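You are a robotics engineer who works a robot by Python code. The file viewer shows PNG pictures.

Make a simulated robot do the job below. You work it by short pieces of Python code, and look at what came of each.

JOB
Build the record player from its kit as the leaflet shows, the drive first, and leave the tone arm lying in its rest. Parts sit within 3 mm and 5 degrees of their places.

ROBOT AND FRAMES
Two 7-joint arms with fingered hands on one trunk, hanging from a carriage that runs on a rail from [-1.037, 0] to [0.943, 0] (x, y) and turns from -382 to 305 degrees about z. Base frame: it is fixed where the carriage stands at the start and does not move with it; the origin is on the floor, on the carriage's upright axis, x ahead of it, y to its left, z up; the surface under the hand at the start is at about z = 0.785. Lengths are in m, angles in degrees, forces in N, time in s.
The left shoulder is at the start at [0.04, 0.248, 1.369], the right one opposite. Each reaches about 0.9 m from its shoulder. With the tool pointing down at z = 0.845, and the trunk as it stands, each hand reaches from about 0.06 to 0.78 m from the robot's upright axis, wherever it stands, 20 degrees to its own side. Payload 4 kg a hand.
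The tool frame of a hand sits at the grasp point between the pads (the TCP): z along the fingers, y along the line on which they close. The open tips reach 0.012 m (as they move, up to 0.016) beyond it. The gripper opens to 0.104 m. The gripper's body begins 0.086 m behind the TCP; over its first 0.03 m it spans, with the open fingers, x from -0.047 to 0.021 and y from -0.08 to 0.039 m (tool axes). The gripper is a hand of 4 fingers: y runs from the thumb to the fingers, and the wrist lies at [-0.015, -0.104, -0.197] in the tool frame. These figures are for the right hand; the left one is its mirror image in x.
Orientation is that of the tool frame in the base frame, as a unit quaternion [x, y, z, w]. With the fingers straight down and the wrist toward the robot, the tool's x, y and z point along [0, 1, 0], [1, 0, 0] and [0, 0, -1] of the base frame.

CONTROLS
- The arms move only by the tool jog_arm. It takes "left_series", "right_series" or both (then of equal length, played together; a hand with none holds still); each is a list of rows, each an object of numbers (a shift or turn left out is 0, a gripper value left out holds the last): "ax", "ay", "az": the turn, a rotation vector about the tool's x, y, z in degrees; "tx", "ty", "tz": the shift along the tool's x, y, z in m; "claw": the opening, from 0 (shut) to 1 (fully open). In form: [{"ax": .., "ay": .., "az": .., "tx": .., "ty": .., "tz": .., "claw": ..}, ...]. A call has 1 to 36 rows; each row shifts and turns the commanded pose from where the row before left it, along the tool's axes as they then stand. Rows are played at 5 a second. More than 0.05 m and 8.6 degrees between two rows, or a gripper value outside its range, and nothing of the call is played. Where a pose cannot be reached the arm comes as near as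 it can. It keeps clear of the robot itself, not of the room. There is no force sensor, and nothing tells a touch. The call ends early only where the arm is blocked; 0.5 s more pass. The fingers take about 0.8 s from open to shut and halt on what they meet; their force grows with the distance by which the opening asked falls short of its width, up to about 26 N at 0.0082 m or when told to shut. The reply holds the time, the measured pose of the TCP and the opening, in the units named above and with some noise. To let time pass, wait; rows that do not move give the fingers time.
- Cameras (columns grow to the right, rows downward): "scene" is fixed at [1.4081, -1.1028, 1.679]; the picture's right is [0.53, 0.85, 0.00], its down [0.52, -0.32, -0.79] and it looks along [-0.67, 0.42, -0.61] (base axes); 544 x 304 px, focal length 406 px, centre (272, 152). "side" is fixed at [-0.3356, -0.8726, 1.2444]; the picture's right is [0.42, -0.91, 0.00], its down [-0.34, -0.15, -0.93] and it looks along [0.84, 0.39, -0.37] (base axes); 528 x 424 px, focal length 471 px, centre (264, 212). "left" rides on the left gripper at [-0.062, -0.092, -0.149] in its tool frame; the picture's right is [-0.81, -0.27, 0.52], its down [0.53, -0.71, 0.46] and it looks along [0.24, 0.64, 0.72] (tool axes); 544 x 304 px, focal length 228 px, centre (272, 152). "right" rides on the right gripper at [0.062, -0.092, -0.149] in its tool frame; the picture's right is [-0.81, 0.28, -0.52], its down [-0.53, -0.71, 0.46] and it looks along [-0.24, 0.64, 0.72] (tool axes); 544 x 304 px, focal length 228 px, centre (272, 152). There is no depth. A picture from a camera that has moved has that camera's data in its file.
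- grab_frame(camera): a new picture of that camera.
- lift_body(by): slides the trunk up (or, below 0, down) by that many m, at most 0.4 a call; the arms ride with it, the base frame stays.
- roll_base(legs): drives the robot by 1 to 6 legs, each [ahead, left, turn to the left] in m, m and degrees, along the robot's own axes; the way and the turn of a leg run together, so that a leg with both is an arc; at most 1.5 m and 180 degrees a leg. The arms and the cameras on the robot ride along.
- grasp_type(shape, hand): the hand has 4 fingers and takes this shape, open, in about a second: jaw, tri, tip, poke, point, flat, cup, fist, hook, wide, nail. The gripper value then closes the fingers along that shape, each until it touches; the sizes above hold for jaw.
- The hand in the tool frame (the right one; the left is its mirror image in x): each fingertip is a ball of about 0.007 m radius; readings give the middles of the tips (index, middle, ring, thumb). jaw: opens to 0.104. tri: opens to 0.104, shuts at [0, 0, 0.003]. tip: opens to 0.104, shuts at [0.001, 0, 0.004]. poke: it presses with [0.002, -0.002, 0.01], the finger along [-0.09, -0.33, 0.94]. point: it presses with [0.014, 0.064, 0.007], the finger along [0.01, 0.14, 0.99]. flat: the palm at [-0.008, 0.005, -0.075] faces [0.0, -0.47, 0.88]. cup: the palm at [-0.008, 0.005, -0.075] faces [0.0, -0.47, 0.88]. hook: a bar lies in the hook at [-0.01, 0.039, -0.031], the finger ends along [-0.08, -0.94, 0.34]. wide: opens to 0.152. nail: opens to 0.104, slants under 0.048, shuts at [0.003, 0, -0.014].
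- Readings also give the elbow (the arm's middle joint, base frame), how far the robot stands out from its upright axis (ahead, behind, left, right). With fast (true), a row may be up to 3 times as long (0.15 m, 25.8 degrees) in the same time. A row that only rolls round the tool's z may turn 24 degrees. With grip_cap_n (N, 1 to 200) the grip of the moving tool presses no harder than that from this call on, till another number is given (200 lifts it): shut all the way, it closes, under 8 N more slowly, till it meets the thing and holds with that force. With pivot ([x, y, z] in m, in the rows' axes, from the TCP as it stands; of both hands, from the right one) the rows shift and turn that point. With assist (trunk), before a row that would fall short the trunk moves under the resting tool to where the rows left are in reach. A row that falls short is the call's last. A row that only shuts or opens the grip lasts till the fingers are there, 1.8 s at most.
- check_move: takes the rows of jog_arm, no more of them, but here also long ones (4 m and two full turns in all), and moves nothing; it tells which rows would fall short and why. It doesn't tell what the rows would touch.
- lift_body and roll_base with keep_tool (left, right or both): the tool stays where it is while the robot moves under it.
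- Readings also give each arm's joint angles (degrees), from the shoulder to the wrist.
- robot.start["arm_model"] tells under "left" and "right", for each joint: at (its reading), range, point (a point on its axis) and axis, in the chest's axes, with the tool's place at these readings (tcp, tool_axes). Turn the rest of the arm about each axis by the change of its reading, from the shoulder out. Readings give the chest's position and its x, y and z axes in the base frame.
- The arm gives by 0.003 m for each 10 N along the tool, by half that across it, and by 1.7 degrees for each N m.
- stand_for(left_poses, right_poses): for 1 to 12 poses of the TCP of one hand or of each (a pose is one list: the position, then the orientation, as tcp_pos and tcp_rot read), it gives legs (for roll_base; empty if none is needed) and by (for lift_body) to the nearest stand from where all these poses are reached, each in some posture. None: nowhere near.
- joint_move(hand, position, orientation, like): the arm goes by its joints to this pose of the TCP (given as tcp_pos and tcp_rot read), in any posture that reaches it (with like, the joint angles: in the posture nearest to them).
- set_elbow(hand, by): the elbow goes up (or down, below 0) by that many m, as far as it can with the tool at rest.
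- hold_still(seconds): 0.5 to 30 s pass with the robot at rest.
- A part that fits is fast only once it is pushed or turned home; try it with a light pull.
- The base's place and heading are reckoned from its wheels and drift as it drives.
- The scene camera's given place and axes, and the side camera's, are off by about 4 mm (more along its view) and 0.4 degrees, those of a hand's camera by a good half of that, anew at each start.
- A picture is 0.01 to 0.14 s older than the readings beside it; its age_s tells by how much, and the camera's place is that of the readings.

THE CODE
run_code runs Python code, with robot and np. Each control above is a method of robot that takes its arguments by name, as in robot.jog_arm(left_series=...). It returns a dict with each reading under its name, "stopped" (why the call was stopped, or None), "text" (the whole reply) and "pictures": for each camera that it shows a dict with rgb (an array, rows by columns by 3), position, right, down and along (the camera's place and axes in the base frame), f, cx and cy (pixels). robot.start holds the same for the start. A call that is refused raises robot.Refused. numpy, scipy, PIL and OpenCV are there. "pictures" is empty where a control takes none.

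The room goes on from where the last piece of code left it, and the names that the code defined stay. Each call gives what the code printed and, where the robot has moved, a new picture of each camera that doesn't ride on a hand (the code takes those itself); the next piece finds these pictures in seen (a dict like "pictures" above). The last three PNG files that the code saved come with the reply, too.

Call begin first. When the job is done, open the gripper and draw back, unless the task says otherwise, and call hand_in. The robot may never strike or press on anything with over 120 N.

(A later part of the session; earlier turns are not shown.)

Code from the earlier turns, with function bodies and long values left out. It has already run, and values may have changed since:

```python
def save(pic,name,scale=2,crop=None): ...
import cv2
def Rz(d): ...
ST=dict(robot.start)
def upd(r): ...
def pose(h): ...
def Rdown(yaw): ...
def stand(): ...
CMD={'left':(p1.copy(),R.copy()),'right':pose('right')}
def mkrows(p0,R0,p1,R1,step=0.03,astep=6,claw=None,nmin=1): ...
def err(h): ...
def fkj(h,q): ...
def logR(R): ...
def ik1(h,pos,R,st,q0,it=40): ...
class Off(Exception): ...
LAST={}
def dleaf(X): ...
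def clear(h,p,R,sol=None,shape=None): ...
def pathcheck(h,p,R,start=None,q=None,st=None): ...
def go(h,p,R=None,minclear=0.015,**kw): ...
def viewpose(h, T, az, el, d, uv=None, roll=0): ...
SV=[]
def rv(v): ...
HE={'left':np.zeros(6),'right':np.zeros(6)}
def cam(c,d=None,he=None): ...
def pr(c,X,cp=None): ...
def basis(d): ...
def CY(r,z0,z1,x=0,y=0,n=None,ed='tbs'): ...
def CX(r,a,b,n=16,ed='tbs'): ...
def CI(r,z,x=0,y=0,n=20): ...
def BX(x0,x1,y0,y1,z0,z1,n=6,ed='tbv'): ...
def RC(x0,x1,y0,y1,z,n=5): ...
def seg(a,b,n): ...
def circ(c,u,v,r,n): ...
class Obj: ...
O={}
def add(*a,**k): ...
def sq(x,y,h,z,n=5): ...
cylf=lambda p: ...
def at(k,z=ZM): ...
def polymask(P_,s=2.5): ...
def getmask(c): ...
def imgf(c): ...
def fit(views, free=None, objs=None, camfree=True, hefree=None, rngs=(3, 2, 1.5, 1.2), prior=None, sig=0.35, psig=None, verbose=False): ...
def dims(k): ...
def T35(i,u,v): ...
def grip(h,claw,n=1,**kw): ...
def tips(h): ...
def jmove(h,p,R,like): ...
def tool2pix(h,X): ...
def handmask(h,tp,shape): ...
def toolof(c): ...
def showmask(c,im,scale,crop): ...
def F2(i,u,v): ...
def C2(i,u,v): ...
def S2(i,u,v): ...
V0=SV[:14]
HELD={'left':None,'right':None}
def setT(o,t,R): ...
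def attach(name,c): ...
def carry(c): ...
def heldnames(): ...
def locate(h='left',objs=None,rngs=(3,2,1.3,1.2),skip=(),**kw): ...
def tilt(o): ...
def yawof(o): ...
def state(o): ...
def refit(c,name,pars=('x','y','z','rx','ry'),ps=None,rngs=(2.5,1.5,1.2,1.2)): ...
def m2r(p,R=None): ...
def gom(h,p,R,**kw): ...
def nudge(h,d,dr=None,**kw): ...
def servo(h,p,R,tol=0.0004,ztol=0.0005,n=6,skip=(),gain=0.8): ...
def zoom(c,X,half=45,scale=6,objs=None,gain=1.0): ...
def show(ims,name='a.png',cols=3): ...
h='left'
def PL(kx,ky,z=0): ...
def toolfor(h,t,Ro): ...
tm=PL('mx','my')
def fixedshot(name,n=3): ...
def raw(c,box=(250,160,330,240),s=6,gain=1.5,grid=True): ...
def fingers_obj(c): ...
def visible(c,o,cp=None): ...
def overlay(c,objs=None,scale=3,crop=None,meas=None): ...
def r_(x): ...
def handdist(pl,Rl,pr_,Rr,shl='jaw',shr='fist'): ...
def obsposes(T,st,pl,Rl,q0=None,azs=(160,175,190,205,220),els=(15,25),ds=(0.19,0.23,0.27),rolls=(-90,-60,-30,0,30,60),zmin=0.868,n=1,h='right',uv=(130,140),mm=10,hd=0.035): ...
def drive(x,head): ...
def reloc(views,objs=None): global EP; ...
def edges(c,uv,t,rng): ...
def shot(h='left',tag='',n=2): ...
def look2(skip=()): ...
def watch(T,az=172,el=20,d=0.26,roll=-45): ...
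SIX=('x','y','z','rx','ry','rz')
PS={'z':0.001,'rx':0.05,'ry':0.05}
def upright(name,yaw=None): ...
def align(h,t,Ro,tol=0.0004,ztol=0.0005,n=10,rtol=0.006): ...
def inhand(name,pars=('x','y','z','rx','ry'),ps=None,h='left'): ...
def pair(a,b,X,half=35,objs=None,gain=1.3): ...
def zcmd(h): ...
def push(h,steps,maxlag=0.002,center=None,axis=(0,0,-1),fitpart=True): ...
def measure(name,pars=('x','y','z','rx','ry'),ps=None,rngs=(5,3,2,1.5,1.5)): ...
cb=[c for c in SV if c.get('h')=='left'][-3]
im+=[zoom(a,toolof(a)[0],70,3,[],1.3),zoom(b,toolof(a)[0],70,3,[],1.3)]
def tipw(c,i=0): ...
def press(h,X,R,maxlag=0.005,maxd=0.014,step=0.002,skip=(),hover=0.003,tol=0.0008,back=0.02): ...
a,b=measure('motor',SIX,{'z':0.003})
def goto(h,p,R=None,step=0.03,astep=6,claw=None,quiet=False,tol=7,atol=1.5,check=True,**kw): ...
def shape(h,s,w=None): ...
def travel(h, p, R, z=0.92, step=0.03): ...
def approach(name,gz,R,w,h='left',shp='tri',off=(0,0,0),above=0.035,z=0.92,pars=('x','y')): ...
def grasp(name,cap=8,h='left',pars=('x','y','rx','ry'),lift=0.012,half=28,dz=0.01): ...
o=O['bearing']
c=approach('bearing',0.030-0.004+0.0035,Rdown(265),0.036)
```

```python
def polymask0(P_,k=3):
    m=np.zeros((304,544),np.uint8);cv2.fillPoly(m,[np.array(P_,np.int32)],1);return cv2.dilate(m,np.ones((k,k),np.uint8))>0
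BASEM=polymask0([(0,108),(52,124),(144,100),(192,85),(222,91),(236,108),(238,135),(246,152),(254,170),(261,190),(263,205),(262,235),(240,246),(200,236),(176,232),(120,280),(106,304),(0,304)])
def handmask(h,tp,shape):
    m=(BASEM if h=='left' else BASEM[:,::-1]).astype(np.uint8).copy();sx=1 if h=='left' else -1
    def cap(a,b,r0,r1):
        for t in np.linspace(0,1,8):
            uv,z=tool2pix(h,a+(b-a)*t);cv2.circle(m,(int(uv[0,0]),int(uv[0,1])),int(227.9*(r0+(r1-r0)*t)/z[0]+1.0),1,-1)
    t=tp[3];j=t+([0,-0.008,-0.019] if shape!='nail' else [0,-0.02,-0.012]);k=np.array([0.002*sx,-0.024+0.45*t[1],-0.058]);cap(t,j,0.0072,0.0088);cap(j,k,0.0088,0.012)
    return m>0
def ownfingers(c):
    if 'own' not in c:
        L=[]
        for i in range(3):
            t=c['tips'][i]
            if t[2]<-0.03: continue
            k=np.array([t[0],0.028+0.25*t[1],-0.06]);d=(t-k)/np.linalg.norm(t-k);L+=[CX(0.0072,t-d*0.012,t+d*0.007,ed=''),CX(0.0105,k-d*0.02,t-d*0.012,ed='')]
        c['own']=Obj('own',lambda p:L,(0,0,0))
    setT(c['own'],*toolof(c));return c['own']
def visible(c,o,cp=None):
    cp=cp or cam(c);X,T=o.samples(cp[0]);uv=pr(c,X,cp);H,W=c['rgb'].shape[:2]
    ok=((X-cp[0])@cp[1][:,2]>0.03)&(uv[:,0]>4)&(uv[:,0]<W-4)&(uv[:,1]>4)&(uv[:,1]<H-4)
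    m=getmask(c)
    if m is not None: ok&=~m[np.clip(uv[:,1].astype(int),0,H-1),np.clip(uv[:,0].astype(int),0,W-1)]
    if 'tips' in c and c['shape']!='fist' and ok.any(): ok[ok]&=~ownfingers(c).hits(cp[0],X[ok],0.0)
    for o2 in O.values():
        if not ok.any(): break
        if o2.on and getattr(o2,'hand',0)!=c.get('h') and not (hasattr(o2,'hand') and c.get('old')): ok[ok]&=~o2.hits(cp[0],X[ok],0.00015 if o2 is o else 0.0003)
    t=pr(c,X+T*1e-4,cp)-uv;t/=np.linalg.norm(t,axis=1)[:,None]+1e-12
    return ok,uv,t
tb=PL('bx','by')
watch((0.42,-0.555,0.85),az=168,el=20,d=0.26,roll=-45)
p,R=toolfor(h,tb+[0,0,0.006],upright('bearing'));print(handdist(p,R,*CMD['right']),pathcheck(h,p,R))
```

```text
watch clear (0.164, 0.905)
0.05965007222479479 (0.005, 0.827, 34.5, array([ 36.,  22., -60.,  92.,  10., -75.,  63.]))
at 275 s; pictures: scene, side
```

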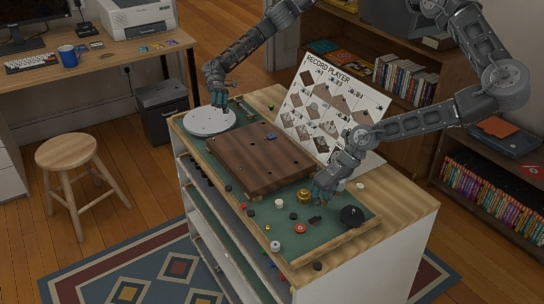

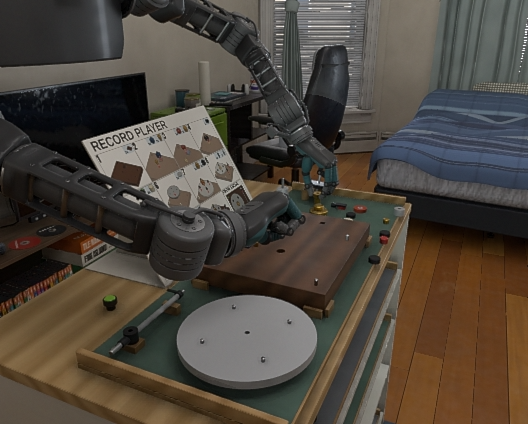

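```python
def armclear(h):
    a,b,J,pts=fkj(h,ST[h+'_joint angles']);A=np.array(ST['chest axes']).T;pts=pts@A.T+ST['chest position']
    T=np.linspace(0,1,10)[:,None];Y=pts[3]*T+pts[5]*(1-T);U=pts[1]*T+pts[3]*(1-T)
    return round(float(min((dleaf(Y)-(0.055+0.025*T[:,0])).min(),(dleaf(U)-0.07).min())),3)
print(ST['left_joint angles'],ST['left_elbow'],armclear('left'),armclear('right'))
st=stand()
for z in(1.317,1.37,1.42):
    print(z)
    for T in[(0.414,-0.563,0.87),(0.414,-0.50,0.86),(0.577,-0.49,0.87),(0.322,-0.665,0.855),(0.322,-0.463,0.855),(0.74,-0.70,0.805)]:
        row=[]
        for yaw in(205,225,245,265):
            o=ik1('left',T,Rdown(yaw),(st[0],st[1],z),[45,35,-65,90,40,-55,10]);row.append(o and (o[0],clear('left',np.array(T),Rdown(yaw),o,'tri')[0],round(o[2][2],2)))
        print('  ',T,row)
    o=ik1('right',*CMD['right'],(st[0],st[1],z),ST['right_joint angles']);print('   right',o)
```

```text
[14.3, 73.7, -51.5, 107.8, 22.5, -38.8, 65.1] [0.9804, -0.1853, 1.2138] 0.122 0.119
1.317
   (0.414, -0.563, 0.87) [(53.6, 0.062, np.float64(1.11)), (53.2, 0.045, np.float64(1.1)), (50.4, 0.027, np.float64(1.09)), (40.5, 0.006, np.float64(1.08))]
   (0.414, -0.5, 0.86) [(47.5, 0.046, np.float64(1.1)), (42.9, 0.024, np.float64(1.09)), (41.4, 0.002, np.float64(1.07)), (35.9, -0.033, np.float64(1.05))]
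   (0.577, -0.49, 0.87) [(36.9, 0.095, np.float64(1.17)), (31.1, 0.081, np.float64(1.16)), (27.4, 0.057, np.float64(1.14)), (26.3, 0.031, np.float64(1.11))]
   (0.322, -0.665, 0.855) [(23.8, 0.08, np.float64(1.16)), (28.3, 0.068, np.float64(1.14)), (27.3, 0.06, np.float64(1.13)), (22.8, 0.058, np.float64(1.14))]
   (0.322, -0.463, 0.855) [(45.4, 0.009, np.float64(1.08)), (43.6, -0.01, np.float64(1.07)), (39.2, -0.036, np.float64(1.05)), (31.7, -0.069, np.float64(1.04))]
   (0.74, -0.7, 0.805) [None, (41.0, 0.09, np.float64(1.12)), (54.4, 0.113, np.float64(1.13)), (61.4, 0.111, np.float64(1.13))]
   right (39.8, array([ 49.,  18., -62.,  42., -29.,  56.,  54.]), array([ 0.0805, -0.2283,  1.1215]), array([ 0.1143, -0.5512,  0.983 ]))
1.37
   (0.414, -0.563, 0.87) [(50.2, 0.065, np.float64(1.15)), (50.0, 0.047, np.float64(1.14)), (47.2, 0.027, np.float64(1.12)), (42.1, 0.004, np.float64(1.11))]
   (0.414, -0.5, 0.86) [(54.7, 0.047, np.float64(1.14)), (50.5, 0.024, np.float64(1.12)), (48.9, -0.0, np.float64(1.11)), (43.2, -0.034, np.float64(1.09))]
   (0.577, -0.49, 0.87) [(44.2, 0.095, np.float64(1.2)), (38.5, 0.081, np.float64(1.19)), (34.9, 0.056, np.float64(1.17)), (33.8, 0.029, np.float64(1.14))]
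   (0.322, -0.665, 0.855) [None, (20.8, 0.094, np.float64(1.19)), (21.2, 0.084, np.float64(1.18)), (15.8, 0.084, np.float64(1.19))]
   (0.322, -0.463, 0.855) [(42.7, 0.011, np.float64(1.12)), (41.1, -0.009, np.float64(1.1)), (36.9, -0.033, np.float64(1.09)), (30.6, -0.051, np.float64(1.08))]
   (0.74, -0.7, 0.805) [None, (10.8, 0.108, np.float64(1.19)), (39.9, 0.102, np.float64(1.16)), (49.0, 0.105, np.float64(1.16))]
   right None
1.42
   (0.414, -0.563, 0.87) [(46.2, 0.079, np.float64(1.19)), (46.5, 0.06, np.float64(1.17)), (43.8, 0.04, np.float64(1.16)), (38.9, 0.026, np.float64(1.15))]
   (0.414, -0.5, 0.86) [(51.1, 0.057, np.float64(1.17)), (50.1, 0.033, np.float64(1.16)), (46.5, 0.012, np.float64(1.14)), (40.7, -0.009, np.float64(1.13))]
   (0.577, -0.49, 0.87) [(52.4, 0.095, np.float64(1.22)), (46.7, 0.081, np.float64(1.22)), (43.1, 0.057, np.float64(1.2)), (42.0, 0.03, np.float64(1.17))]
   (0.322, -0.665, 0.855) [None, None, None, None]
   (0.322, -0.463, 0.855) [(39.6, 0.031, np.float64(1.16)), (38.1, 0.011, np.float64(1.14)), (34.3, -0.003, np.float64(1.13)), (28.5, -0.011, np.float64(1.13))]
   (0.74, -0.7, 0.805) [None, None, None, (29.9, 0.109, np.float64(1.2))]
   right None
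at 275 s; pictures: none, as the robot has not moved
```

```python
def watch(T,pl,Rl,azs=(150,160,170),els=(20,),ds=(0.22,0.24,0.26,0.28,0.31),rolls=(-45,-30,-60,-15,-75,0),hd=0.03,zmin=0.868):
    for d in ds:
      for az in azs:
        for el in els:
          for roll in rolls:
            p,R=viewpose('right',T,az,el,d,uv=(130,140),roll=roll);cl=clear('right',p,R)
            if cl[0]<0.03 or cl[1]<zmin or min(handdist(pl+[0,0,k],Rl,p,R) for k in(0,0.03,0.06))<hd or handdist(*CMD['left'],p,R)<hd: continue
            k=pathcheck('right',p,R)
            if k and k[0]>0.03 and k[2]>12:
                print('watch',az,el,d,roll,k[:3]);gom('right',p,R,quiet=True);return
    raise Off('no watch pose')
def yawtool(h):
    R=CMD[h][1];return np.degrees(np.arctan2(R[1,1],R[0,1]))%360
def target(h,name,t,yaw):
    # tool pose that puts the held round part upright at t, with the hand heading yaw
    return toolfor(h,t,Rz(yaw-yawtool(h))@upright(name))
p,R=target(h,'bearing',tb+[0,0,0.005],222);Rb=R@HELD[h][2]
watch(tb+[0,0,0.012],p,R)
travel(h,p,R,z=0.92);print(armclear('left'),armclear('right'),ST['left_elbow'])
a,b=inhand('bearing');align(h,tb+[0,0,0.004],upright('bearing'),tol=0.001);a,b=inhand('bearing')
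show(pair(a,b,tb+[0,0,0.015])+pair(a,b,tb+[0,0,0.015],objs=[]),cols=2)
```

```text
watch 150 20 0.24 -30 (0.103, 0.88, 47.8)
0.053 0.127 [0.7922, -0.3105, 1.1086]
inhand (0.31, 68) shift [ 0.8  0.2 -0. ] [ 0.5 -0.7 -0. ] bearing pos [ 414.4 -564.5  844.8] tilt [-0.6 -0.4] yaw -42.9
align 1 err [-0.91  0.12 -0.15] [-0.17 -0.02 -0.01]
inhand (0.36, 69) shift [ 0.1 -0.  -0.3] [-0.3 -0.9 -0. ] bearing pos [ 414.7 -563.4  842.9] tilt [-0.8  0.1] yaw -42.8
at 282 s; pictures: scene, side, a.png
```

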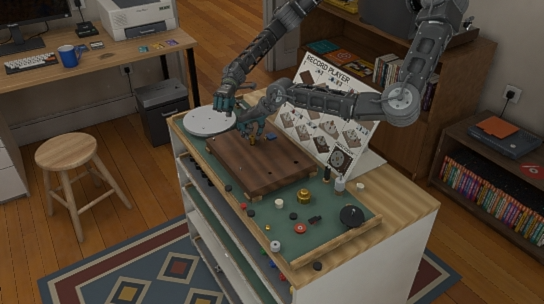

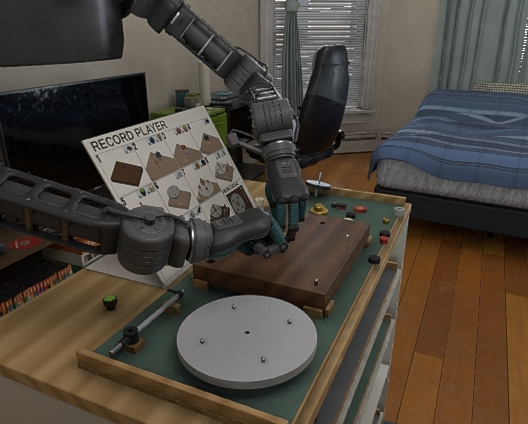

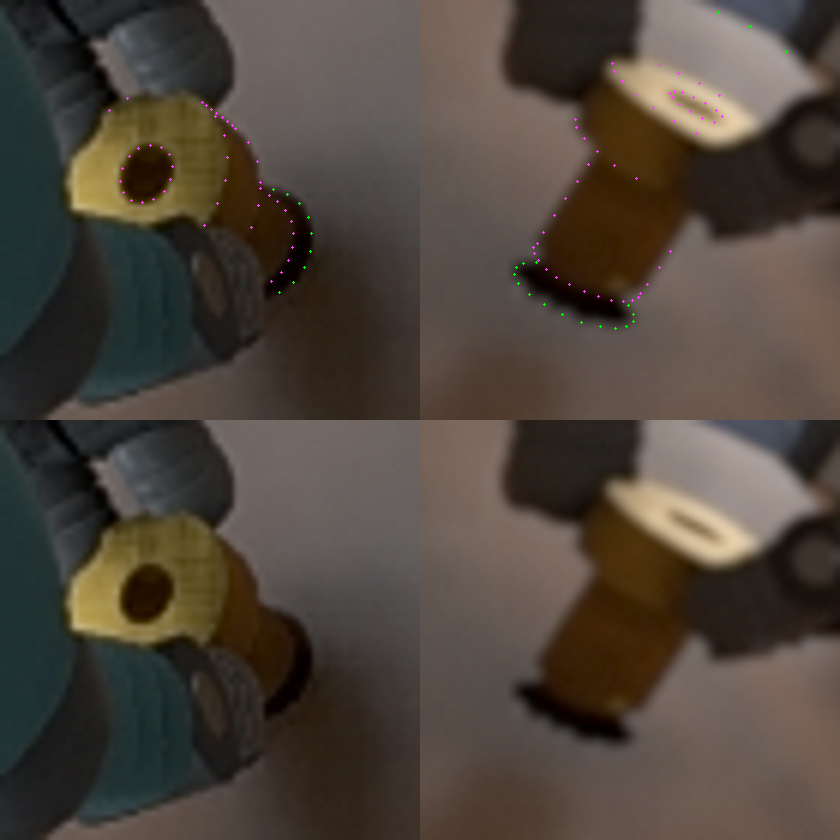

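```python
align(h,tb+[0,0,0.0012],upright('bearing'),tol=0.0004)
c,lag=push(h,[0.003,0.003,0.004,0.004,0.003],center=tb)
a,b=look2();show(pair(a,b,tb+[0,0,0.005]),cols=2);print('tips z',[round(tipw(a,i)[2],4) for i in(0,1,3)])
```

```text
align 5 err [-0.09 -0.24 -0.36] [-0.37 -0.02 -0.03]
  cmd 3.0 lag 0.5 [ 415.  -562.1  838.1]  slip [0.1 0.2 0.3] (0.2, 33)
  cmd 6.0 lag 1.4 [ 413.8 -562.8  836. ]  slip [0.1 0.2 0.4] (0.18, 33)
  cmd 10.0 lag -0.6 [ 413.  -562.7  830. ]  slip [0.1 0.1 0.2] (0.2, 32)
  cmd 14.0 lag -0.4 [ 414.1 -563.6  826.2]  slip [0.1 0.2 0.3] (0.19, 32)
  cmd 17.0 lag 1.5 [ 413.4 -562.9  825.1]  slip [0.1 0.1 0.2] (0.23, 32)
tips z [np.float64(0.8512), np.float64(0.851), np.float64(0.8519)]
at 288 s; pictures: scene, side, a.png
```

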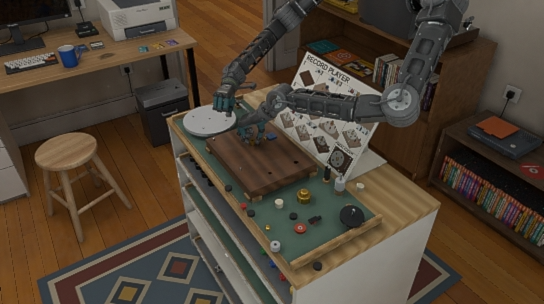

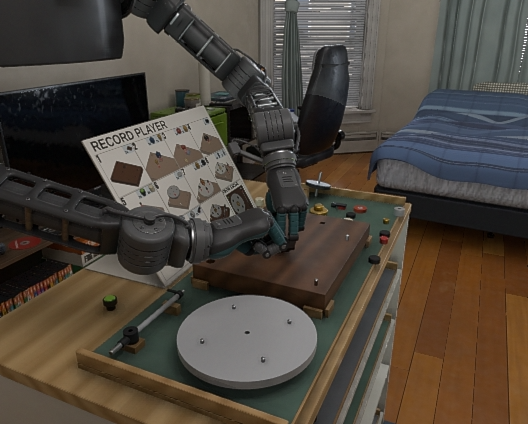

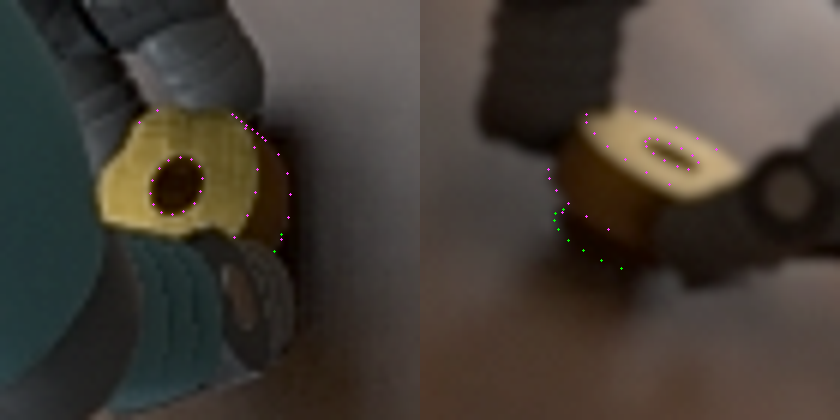

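```python
c,lag=push(h,[0.0015,0.0015],center=tb)
def release(h,w,up=0.035,ease=0.0):
    if ease: nudge(h,[0,0,ease],check=False)
    grip(h,w/0.104);HELD[h]=None;nudge(h,[0,0,up],step=0.008,check=False)
release(h,0.036)
setT(O['bearing'],[tb[0],tb[1],0.820],np.eye(3));a,b=measure('bearing');im=pair(a,b,tb+[0,0,0.005])
shape(h,'poke');grip(h,0)
top=O['bearing'].T()[0][2]+0.030
c=press(h,[tb[0],tb[1],top-0.001],Rdown(222),skip=['bearing'],back=0.035)
a,b=measure('bearing');show(im+pair(a,b,tb+[0,0,0.005]),cols=2)
```

```text
cmd 1.5 lag -0.5 [ 413.5 -563.1  823. ]  slip [0.1 0.1 0.3] (0.2, 31)
  cmd 3.0 lag -0.9 [ 413.5 -563.2  821.2]  slip [0.1 0.1 0.2] (0.2, 29)
measure (0.3, 80) bearing pos [ 414.3 -563.3  819.1] tilt [-1.2  0.9] yaw 0.0
servo 1 err [-0.36  0.59  0.2 ] [0.02 0.03 0.18]
press cmd:tip-above-top 2:1.5 4:0.6 6:2.1 lag 5.3 tip [-0.5  0.6  9.6]
measure (0.34, 96) bearing pos [ 414.4 -563.9  819.3] tilt [-0.9  1.2] yaw 0.0
at 300 s; pictures: scene, side, a.png
```

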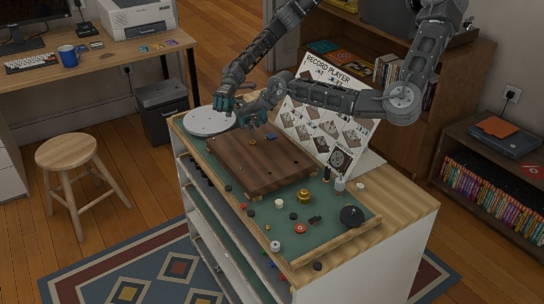

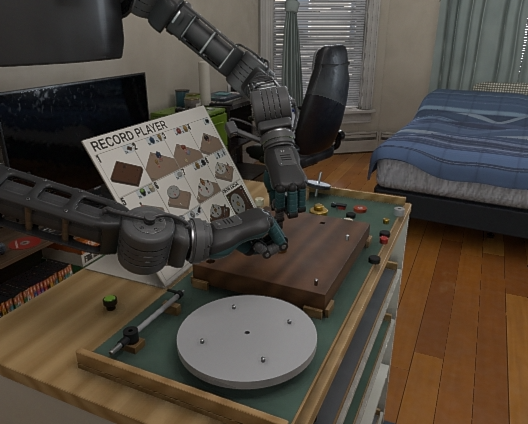

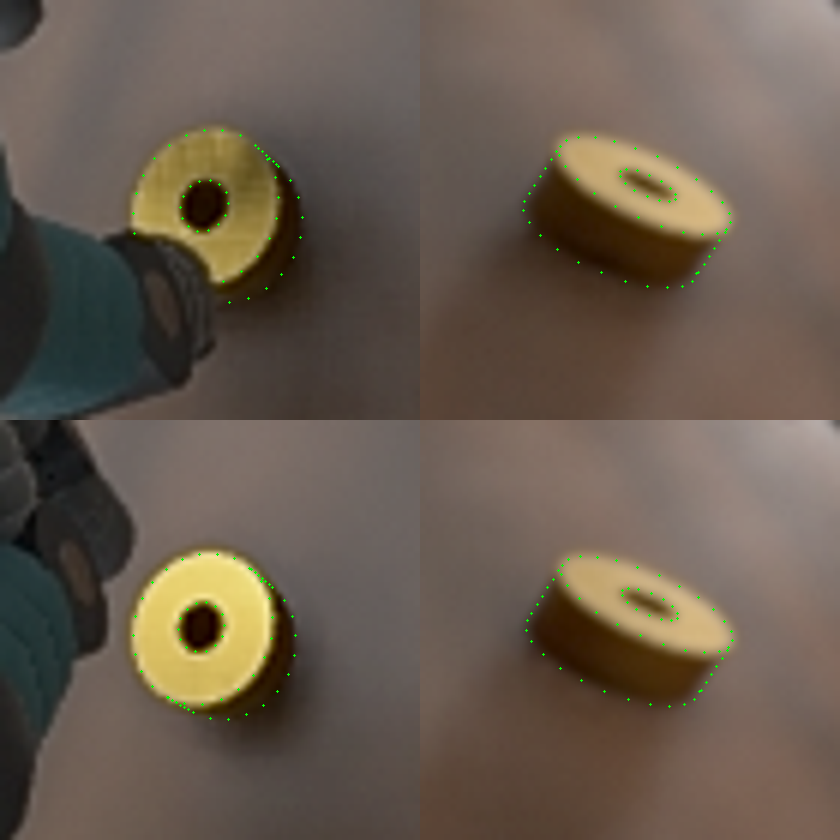

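```python
setT(O['bearing'],[0.4138,-0.5633,0.819],np.eye(3))
def press(h,X,R,maxlag=0.005,maxd=0.014,step=0.002,skip=(),hover=0.003,tol=0.0008,back=0.03):
    X=np.array(X,float);tp=np.array([-0.002,0.0005,0.0032]) if h=='left' else np.array([0.002,0.0005,0.0032]);p=X+[0,0,0.007+hover]-R@tp
    gom(h,p+[0,0,0.012],R,step=0.015,quiet=True);nudge(h,[0,0,-0.012],step=0.006);c=servo(h,p,R,tol=tol,ztol=0.001,skip=skip,n=4)
    z0=toolof(c)[0][2];tot=0;log=[]
    while tot<maxd+hover:
        nudge(h,[0,0,-step],check=False);tot+=step;c=locate(h,skip=skip);z=toolof(c)[0][2];lag=tot-(z0-z);log.append('%.0f:%.1f'%(tot*1000,(z-tp[2]-0.007-X[2])*1000))
        if lag>maxlag: break
    print('press cmd:tip-above-top',' '.join(log),'lag %.1f'%(lag*1000))
    nudge(h,[0,0,tot+back],step=0.008,check=False);return c
add('shaft',lambda p:[CY(p.r,0,p.h,n=16,ed='ts')],(0.4137,-0.4869,0.8468),r=0.0018,h=0.0068)
O['motor'].p['h2']=O['motor'].p['h']+0.0003
vs=[c for c in SV[-45:] if c['h']=='left' and c['clock']>256 and (c['clock']>292 or c['clock']<258)][-8:]+[b]
for c in vs:c['old']=True
fit(vs,{'shaft':['x','y','r','h']},objs=['shaft'],camfree=False,rngs=(2,1.5,1.2),verbose=True)
im=[zoom(c,[0.4137,-0.4869,0.85],14,12.86,['shaft'],1.3)[:360,:360] for c in (vs[0],vs[3],vs[-2],vs[-1])]
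O['shaft'].use=False
o=O['pulley'];o.p.update(z=0.795,h=0.0108)
c=approach('pulley',0.0118,Rdown(260),0.026,above=0.03)
show(im+grasp('pulley',cap=6,dz=0.006,half=20),cols=4)
```

```text
shaft (0.43, 164) x=413.7(0.0) y=-487.0(0.0) r=1.4(0.0) h=6.6(0.1)
seen (0.43, 39) moved [-0.8  0.3  0. ]
servo 3 err [ 0.43  0.23 -0.2 ] [0.17 0.2  0.24]
before (0.44, 45) pulley pos [ 737.2 -702.2  795. ] tilt [-1.9  0.7] yaw 0.0
closed (0.38, 15) pulley pos [ 737.2 -702.5  795. ] tilt [-2.3  3.1] yaw 0.1 w 0.0077 [[-8.5, 7.7, 2.8], [9.5, 10.4, 3.1], [-0.1, -14.3, 3.4]]
lifted (0.29, 10) pulley pos [ 738.1 -704.   806.9] tilt [-3.4  3.2] yaw 0.1 shift [ 0.2 -1.4  0.1]
at 314 s; pictures: scene, side, a.png
```

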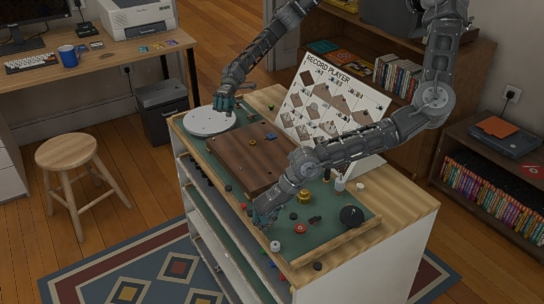

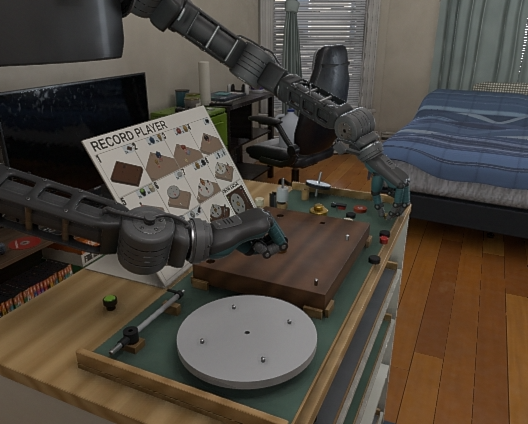

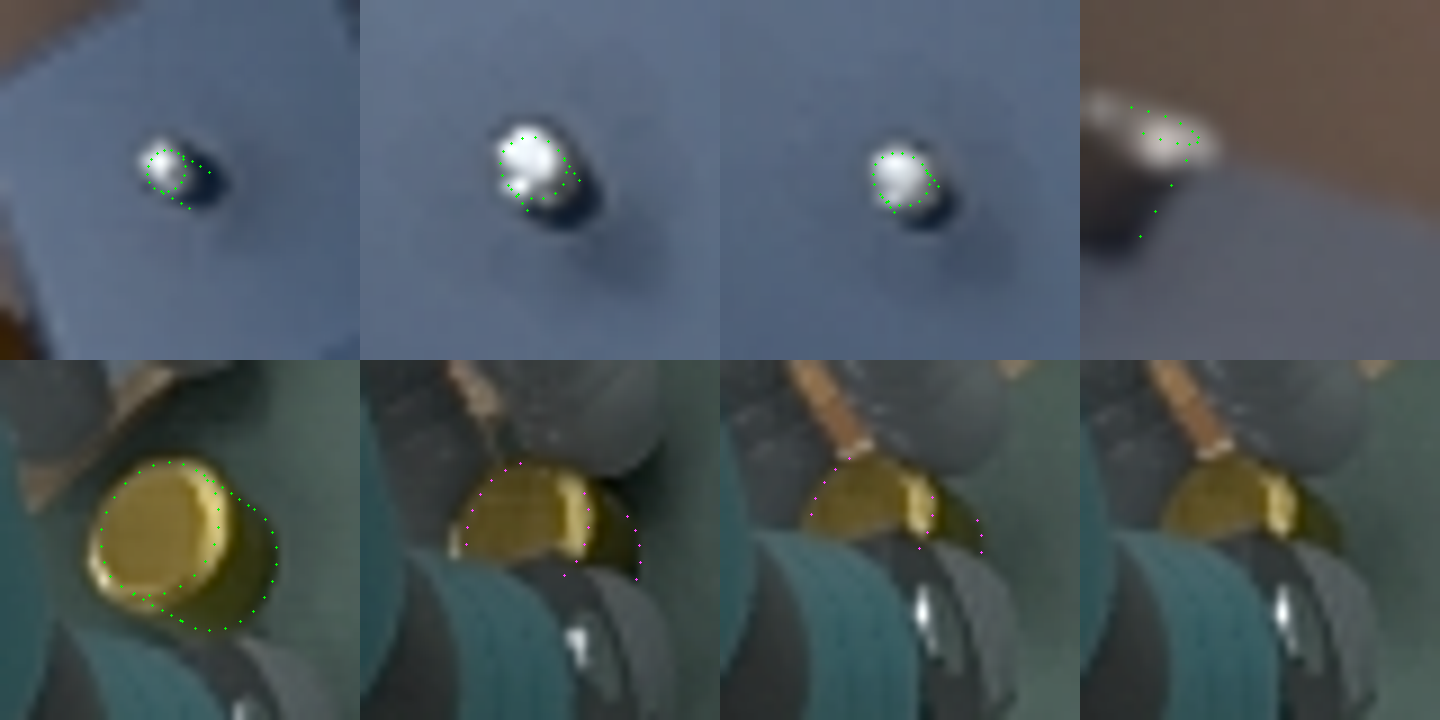

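```python
def _samples(s,cpos,p=None):
    t,R=s.T(p);cl=R.T@(cpos-t);L=[]
    for q in s.prims(p):
        if q[0]=='cyl':
            _,a,b,r,n,ed=q
            if not ed: continue
            d=(b-a)/np.linalg.norm(b-a);u,v=basis(d)
            if 't' in ed:L.append(circ(b,u,v,r,n))
            if 'b' in ed:L.append(circ(a,u,v,r,n))
            w=cl-a;w=w-d*(w@d);D=np.linalg.norm(w);w/=D;k=min(r/D,0.99);e=np.cross(d,w);al=np.arccos(k)
            if 's' in ed:
                for sg in(1,-1):
                    o=r*(k*w+sg*np.sqrt(1-k*k)*e);L.append(seg(a+o,b+o,max(3,n//4)))
            for key,cen,lo,hi in(('T',b,al,2*np.pi-al),('B',a,-al,al)):
                if key in ed:
                    m=max(4,n*2//3);th=(lo+(hi-lo)*(np.arange(m)+0.7)/(m+0.4))[:,None];L.append((cen+r*(np.cos(th)*w+np.sin(th)*e),-np.sin(th)*w+np.cos(th)*e))
        elif q[0]=='circ': L.append(circ(q[1],np.array([1.,0,0]),np.array([0,1.,0]),q[2],q[3]))
        elif q[0]=='rect':
            for i in range(4):L.append(seg(q[1][i],q[1][(i+1)%4],q[2]))
        elif q[0]=='box':
            _,a,b,n,ed=q;cs=[(a[0],a[1]),(b[0],a[1]),(b[0],b[1]),(a[0],b[1])]
            for i in range(4):
                c0,c1=cs[i],cs[(i+1)%4]
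                if 't' in ed:L.append(seg(np.array([*c0,b[2]]),np.array([*c1,b[2]]),n))
                if 'b' in ed:L.append(seg(np.array([*c0,a[2]]),np.array([*c1,a[2]]),n))
                if 'v' in ed:L.append(seg(np.array([*c0,a[2]]),np.array([*c0,b[2]]),min(n,5)))
    if not L: return np.zeros((0,3)),np.zeros((0,3))
    return np.vstack([l[0] for l in L])@R.T+t,np.vstack([l[1] for l in L])@R.T
Obj.samples=_samples
outl=lambda p:[CY(p.r,p.b0,p.h,ed='sTB')]
for c in V0:c['old']=True
held=HELD[h];Tp=O['pulley'].T()
setT(O['pulley'],[0.7375,-0.7023,0.795],np.eye(3));O['pulley'].p.update(r=0.0064,h=0.0115)
for k in('pulley','cap','knobA','knobB','padA','padB','padC','padD'):
    o=O[k];top=o.p['z']+o.p['h'];o.p['z']=0.785 if k in('knobB','padD') else 0.795;o.p['h']=top-o.p['z'];o.p['b0']=0.0003;o.fn=outl
Tm=O['motor'].T();O['motor'].on=False
fit(V0+[c for c in SV[-12:] if c['h']=='left' and c['w']>0.02],{k:['x','y','r','h','b0'] for k in('pulley','cap','knobA','knobB','padA','padB','padC')},objs=['pulley'],camfree=False,rngs=(1.5,1.2,1.2),verbose=True,psig={'b0':0.0003})
O['motor'].on=True
im=[zoom(c,[0.7375,-0.7023,0.80],14,12.86,['pulley'],1.3)[:360,:360] for c in (SV[2],SV[3],SV[5],SV[-3])]
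c=locate(h);print(refit(c,'pulley',('x','y','z','rx','ry'),dict(PS,z=0.0005)),state('pulley'),tips(h));attach('pulley',c)
show(im+[zoom(c,O['pulley'].T()[0]+[0,0,0.006],20,9,x,1.3) for x in(['pulley'],[])],cols=4)
```

```text
pulley (0.41, 390) x=737.8(0.0) y=-702.2(0.0) r=6.6(0.0) h=10.5(0.1) b0=0.1(0.1)
cap (0.33, 485) x=625.7(0.0) y=-719.3(0.1) r=8.8(0.0) h=11.5(0.1) b0=0.3(0.1)
knobA (0.19, 624) x=676.9(0.0) y=-624.2(0.0) r=12.0(0.0) h=17.2(0.1) b0=0.3(0.1)
knobB (0.25, 159) x=747.4(0.1) y=-361.5(0.1) r=11.9(0.1) h=17.2(0.2) b0=-0.0(0.1)
padA (0.15, 339) x=739.9(0.0) y=-615.3(0.0) r=11.9(0.0) h=8.9(0.1) b0=0.5(0.1)
padB (0.19, 515) x=662.8(0.0) y=-714.2(0.0) r=11.9(0.0) h=9.1(0.1) b0=0.6(0.1)
padC (0.19, 488) x=528.7(0.0) y=-720.2(0.0) r=11.9(0.0) h=9.0(0.1) b0=0.5(0.1)
(0.28, 8) pulley pos [ 738.7 -703.6  806.9] tilt [-3.  3.] yaw 0.1 [[-0.0085  0.0077  0.0028]
 [ 0.0095  0.0104  0.0031]
 [ 0.0251 -0.0055 -0.0643]
 [-0.0014 -0.012   0.0034]]
at 314 s; pictures: a.png
```

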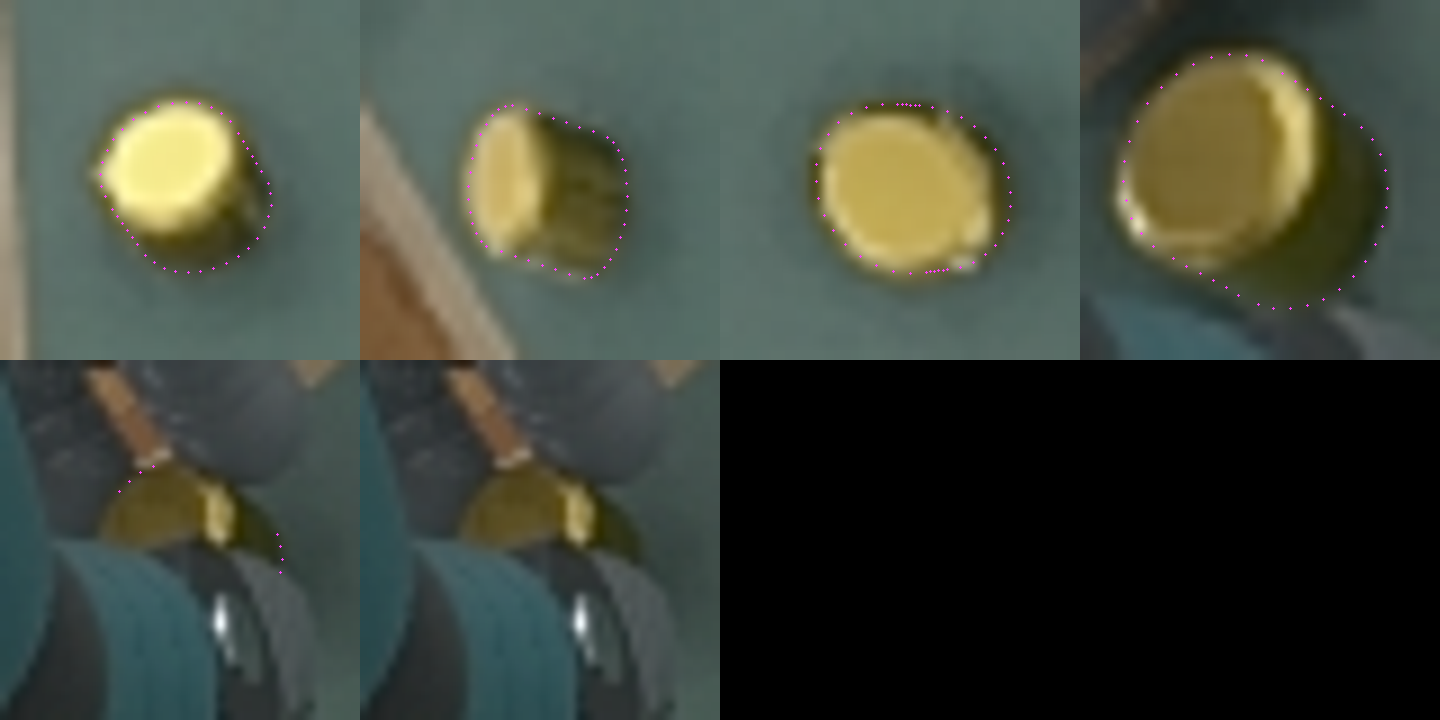

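```python
def pseudo(c,Tk,Tr):
    # view c as if the tool had stood at Tr instead of Tk
    p,R=cam(c);Q=Tr[1]@Tk[1].T;d={k:c[k] for k in('rgb','f','cx','cy','h')}
    if 'mask' in c: d['mask']=c['mask']
    if 'tips' in c and c['shape']!='fist' and c['h']==HH[0]: d['tips']=c['tips'];d['shape']=c['shape']
    he=HE.get(c['h'],np.zeros(6));Rw=Q@R;pw=Tr[0]+Q@(p-Tk[0]);Rn=Rw@rv(he[3:]).T
    d['raw']=(pw-Rn@he[:3],Rn);d['ep']=np.zeros(3);d['d']=np.zeros(6);return d
HH=['left']
def multihand(name,pairs,pars=('x','y','z','rx','ry'),ps=None,rngs=(3,2,1.5,1.5),half=22,h='left',extra=None):
    i=0 if h=='left' else 1;HH[0]=h;ref=pairs[-1][i];Tr=toolof(ref);vs=[ref]+[pseudo(p[1-i],toolof(p[i]),Tr) for p in pairs]
    on={k:O[k].on for k in O};carry(ref);t0,R0=O[name].T();fingers_obj(ref)
    for k in O: O[k].on=k in(name,'hand_'+h)
    r=refit(vs,name,tuple(pars)+tuple(extra or ()),ps or PS,rngs);attach(name,ref);t1,R1=O[name].T()
    ims=[zoom(v,t1+R1@[0,0,O[name].p.get('h',0.01)/2],half,176/half,[name],1.5) for v in vs]
    for k in on:O[k].on=on[k]
    print('multi',r,'shift',np.round((t1-t0)*1000,1),np.round(np.degrees(logR(R1@R0.T)),1),state(name),'sd',np.round(LAST['cov']*1000,2));return ims
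Q0=np.array([0.42,-0.60,0.865])
travel(h,Q0,Rdown(262),z=0.89);print(armclear('left'))
prs=[look2()]
for y_ in(245,225):
    gom(h,Q0,Rdown(y_),quiet=True);prs.append(look2())
ims=multihand('pulley',prs)
show(ims+[zoom(p[1],toolof(p[0])[0],22,8,[],1.5) for p in [prs[0]]+prs],cols=4);print(tips(h))
```

```text
0.014
multi (0.22, 24) shift [0.4 1.1 1.5] [3.8 0.9 0. ] pulley pos [ 421.2 -602.2  855.8] tilt [ 0.2 -0.1] yaw -34.7 sd [ 0.31  0.22  0.15 29.24 33.57]
[[-0.0083  0.0067  0.0023]
 [ 0.0095  0.0104  0.0031]
 [ 0.0247 -0.0046 -0.0649]
 [-0.0008 -0.0123  0.003 ]]
at 321 s; pictures: scene, side, a.png
```

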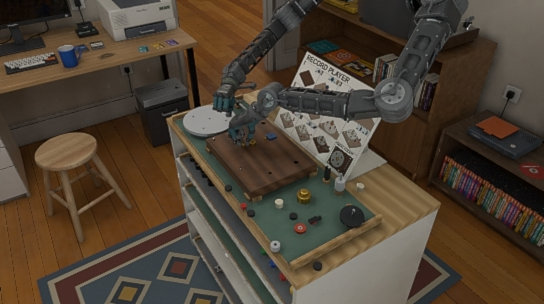

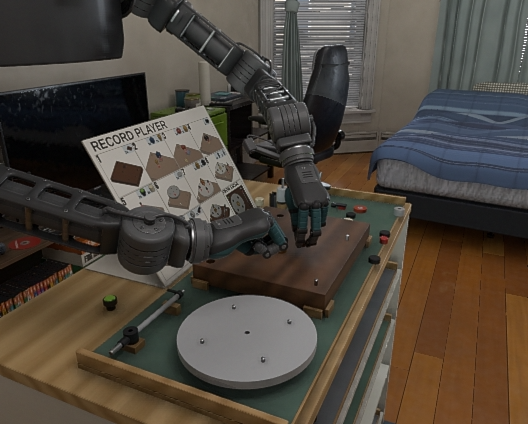

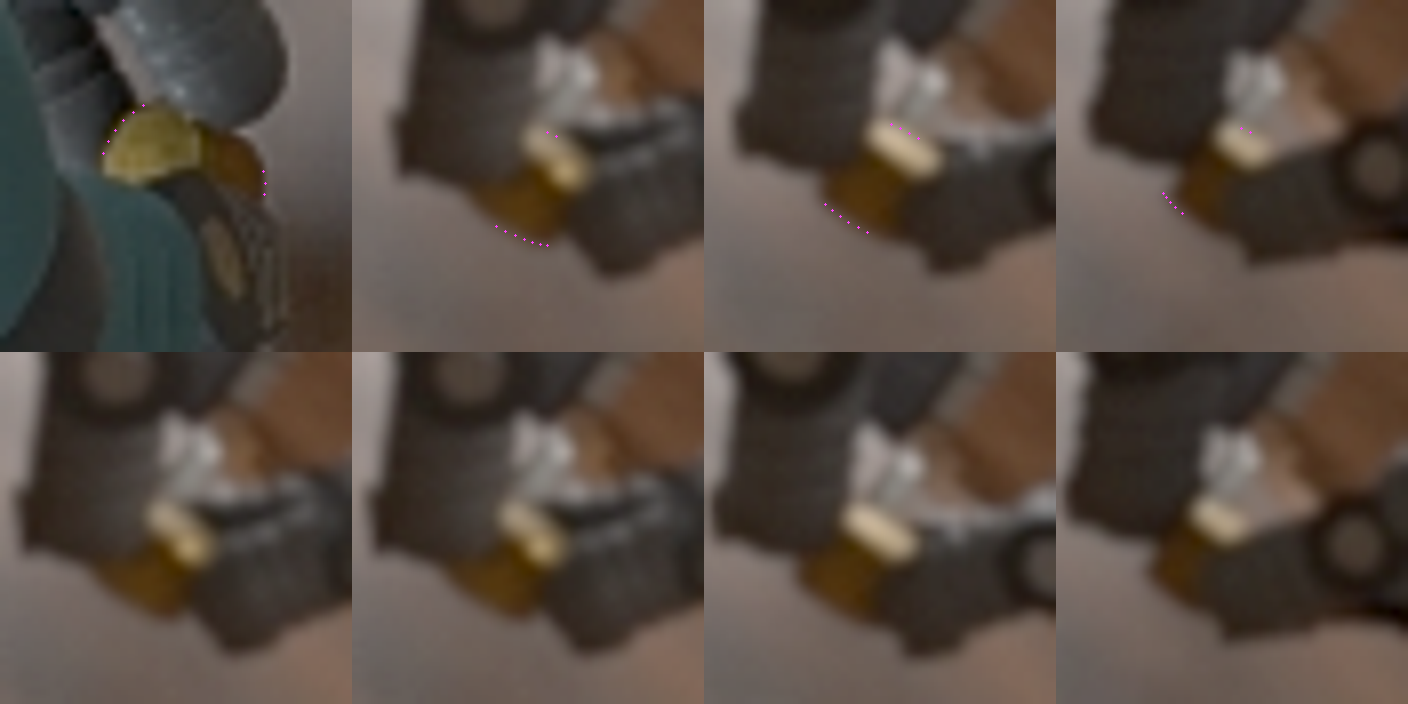

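```python
ts=np.array([0.4137,-0.4870,0.8468])
p,R=target(h,'pulley',ts+[0,0,0.012],200)
print(handdist(p,R,*CMD['right']))
travel(h,p,R,z=0.885,step=0.02);print(armclear('left'))
c=locate(h);print(refit(c,'pulley',('x','y'),{'x':.0005,'y':.0005}),state('pulley'))
align(h,ts+[0,0,0.0078],upright('pulley'),tol=0.00035)
a,b=look2();im=pair(a,b,ts+[0,0,0.008],25)
c,lag=push(h,[0.0025,0.002,0.0015],center=ts)
a,b=look2();show(im+pair(a,b,ts+[0,0,0.008],25),cols=2)
```

```text
0.06652179533854866
0.066
(0.21, 6) pulley pos [ 413.3 -487.7  859.3] tilt [-0.1 -0.1] yaw -59.6
align 2 err [-0.27  0.01  0.42] [-0.09  0.14 -0.06]
  cmd 2.5 lag 1.7 [ 413.9 -487.5  853.4]  slip [-0.3  0.4 -0.2] (0.26, 7)
  cmd 4.5 lag 1.1 [ 414.3 -487.   850.8]  slip [-0.4  0.6 -0. ] (0.29, 10)
  cmd 6.0 lag 1.7 [ 414.5 -487.   849.9]  slip [-0.4  0.4 -0.1] (0.24, 10)
at 327 s; pictures: scene, side, a.png
```

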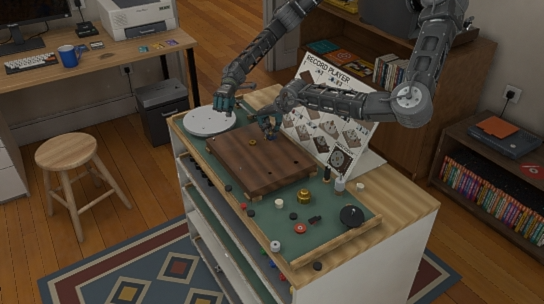

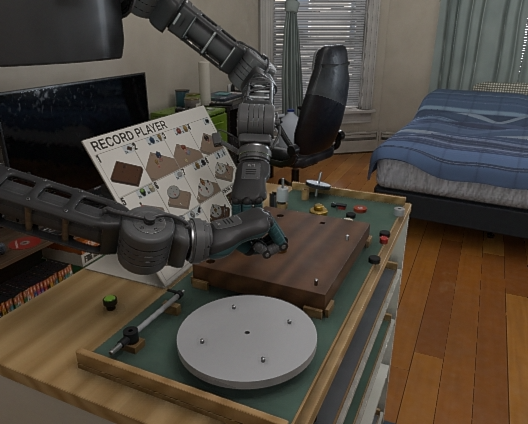

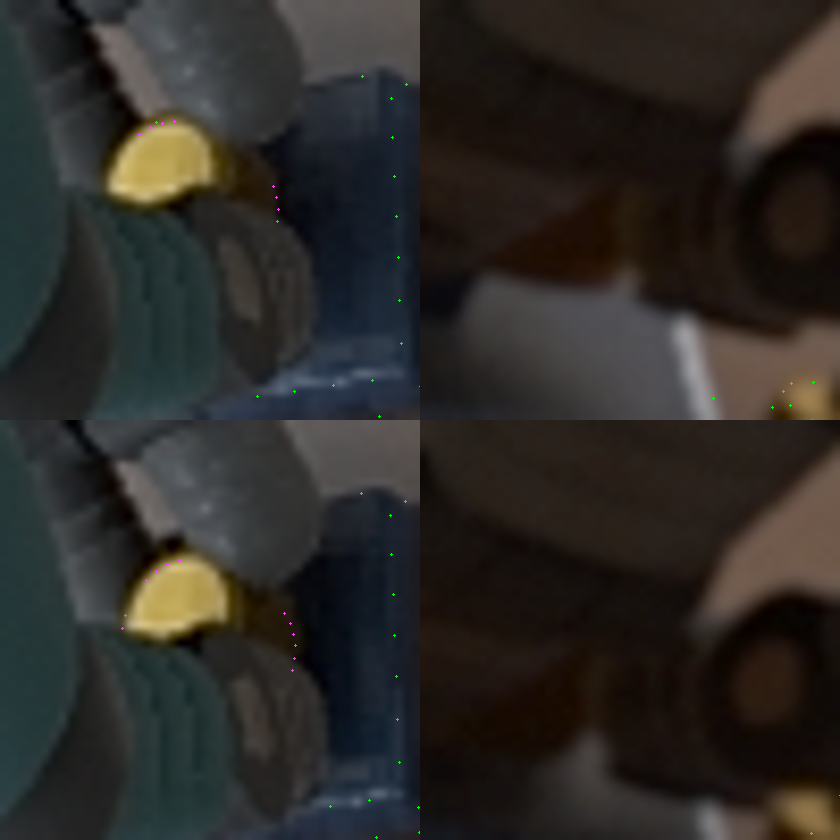

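```python
c,lag=push(h,[0.0012],center=ts)
release(h,0.026,up=0.04)
setT(O['pulley'],ts+[0,0,0.001],np.eye(3));a,b=measure('pulley',('x','y','z'))
show(pair(a,b,ts+[0,0,0.005],25)+pair(a,b,ts+[0,0,0.005],25,[]),cols=2)
```

```text
cmd 1.2 lag 0.4 [ 414.6 -487.1  849.1]  slip [-0.5  0.5 -0.4] (0.27, 8)
measure (0.53, 53) pulley pos [ 413.  -486.7  847. ] tilt [0. 0.] yaw 0.0
at 331 s; pictures: scene, side, a.png
```

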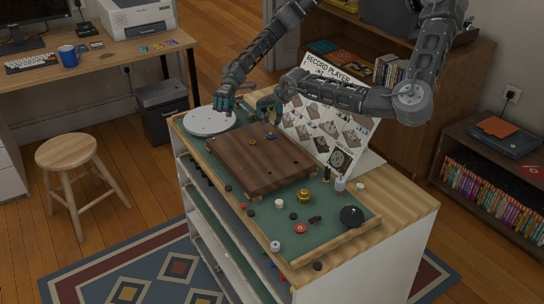

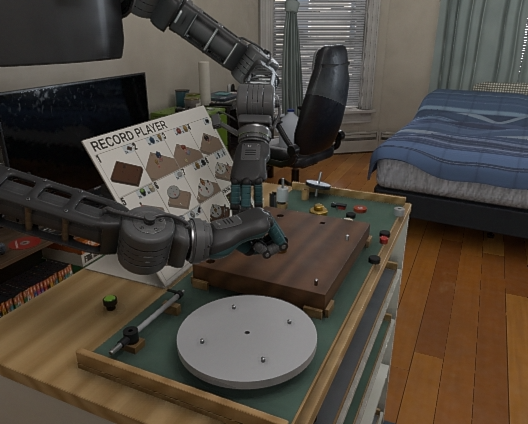

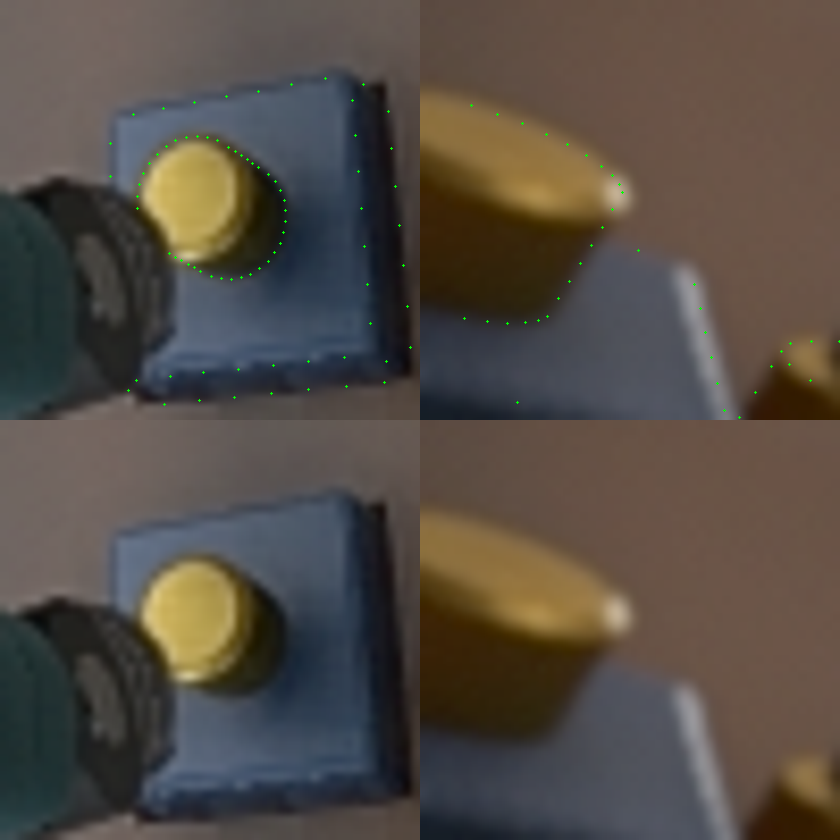

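```python
shape(h,'poke');grip(h,0)
press(h,O['pulley'].T()[0]+[0,0,0.011],Rdown(200),skip=['pulley'],maxlag=0.004,back=0.04)
a,b=measure('pulley',('x','y','z'))
o=O['idler'];o.p.update(z=0.795,h=0.0092);o.fn=lambda p:[CY(p.r,0.0004,p.h,n=32),CI(p.ri,p.h,n=14)]
c=approach('idler',0.0116,Rdown(225),0.044,above=0.03)
im=grasp('idler',cap=8,dz=0.005,half=32)
ti=PL('ix','iy',O['plinth'].p['ih']);print(ti)
p,R=target(h,'idler',ti+[0,0,0.016],200)
nudge(h,[0,0,0.07],step=0.015);watch(ti+[0,0,0.005],p,R)
travel(h,p,R,z=0.90);print(armclear('left'))
a,b=inhand('idler');align(h,ti+[0,0,0.014],upright('idler'),tol=0.001);a,b=inhand('idler')
show(im+[zoom(x,ti+[0,0,0.014],36,5,o_,1.3) for o_ in(None,[]) for x in(a,b)],cols=4)
```

```text
servo 2 err [-0.53  0.46  0.11] [ 0.11 -0.19 -0.24]
press cmd:tip-above-top 2:1.7 4:0.4 6:-0.5 8:-0.2 lag 4.9
measure (0.58, 57) pulley pos [ 413.4 -486.8  847.3] tilt [0. 0.] yaw 0.0
seen (0.23, 60) moved [-0.1 -0.1  0. ]
servo 1 err [0.47 0.02 0.25] [-0.13 -0.05  0.05]
before (0.25, 53) idler pos [ 789.9 -626.4  795. ] tilt [-0.9  0.5] yaw 0.0
closed (0.2, 41) idler pos [ 789.8 -626.8  795. ] tilt [-1.8  0.6] yaw 0.0 w 0.0262 [[-8.2, 19.4, 4.2], [8.8, 19.6, 3.7], [-0.8, -23.3, 3.3]]
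lifted (0.22, 41) idler pos [ 790.2 -627.3  807.4] tilt [-1.3 -0.8] yaw -0.0 shift [-0.4 -0.3  0.1]
[ 0.414  -0.511   0.8478]
watch 150 20 0.24 -30 (0.063, 0.881, 56.0)
0.075
inhand (0.32, 61) shift [-0.1 -0.3 -0. ] [-0.4  0.4 -0. ] idler pos [ 413.  -512.5  864.8] tilt [0.2 0.5] yaw -24.5
align 1 err [-0.86  0.48 -0.48] [0.07 0.11 0.09]
inhand (0.32, 61) shift [0.1 0.1 0.1] [-0.1  0.   0. ] idler pos [ 414.9 -511.4  862.5] tilt [-0.1  0.1] yaw -24.6
at 360 s; pictures: scene, side, a.png
```

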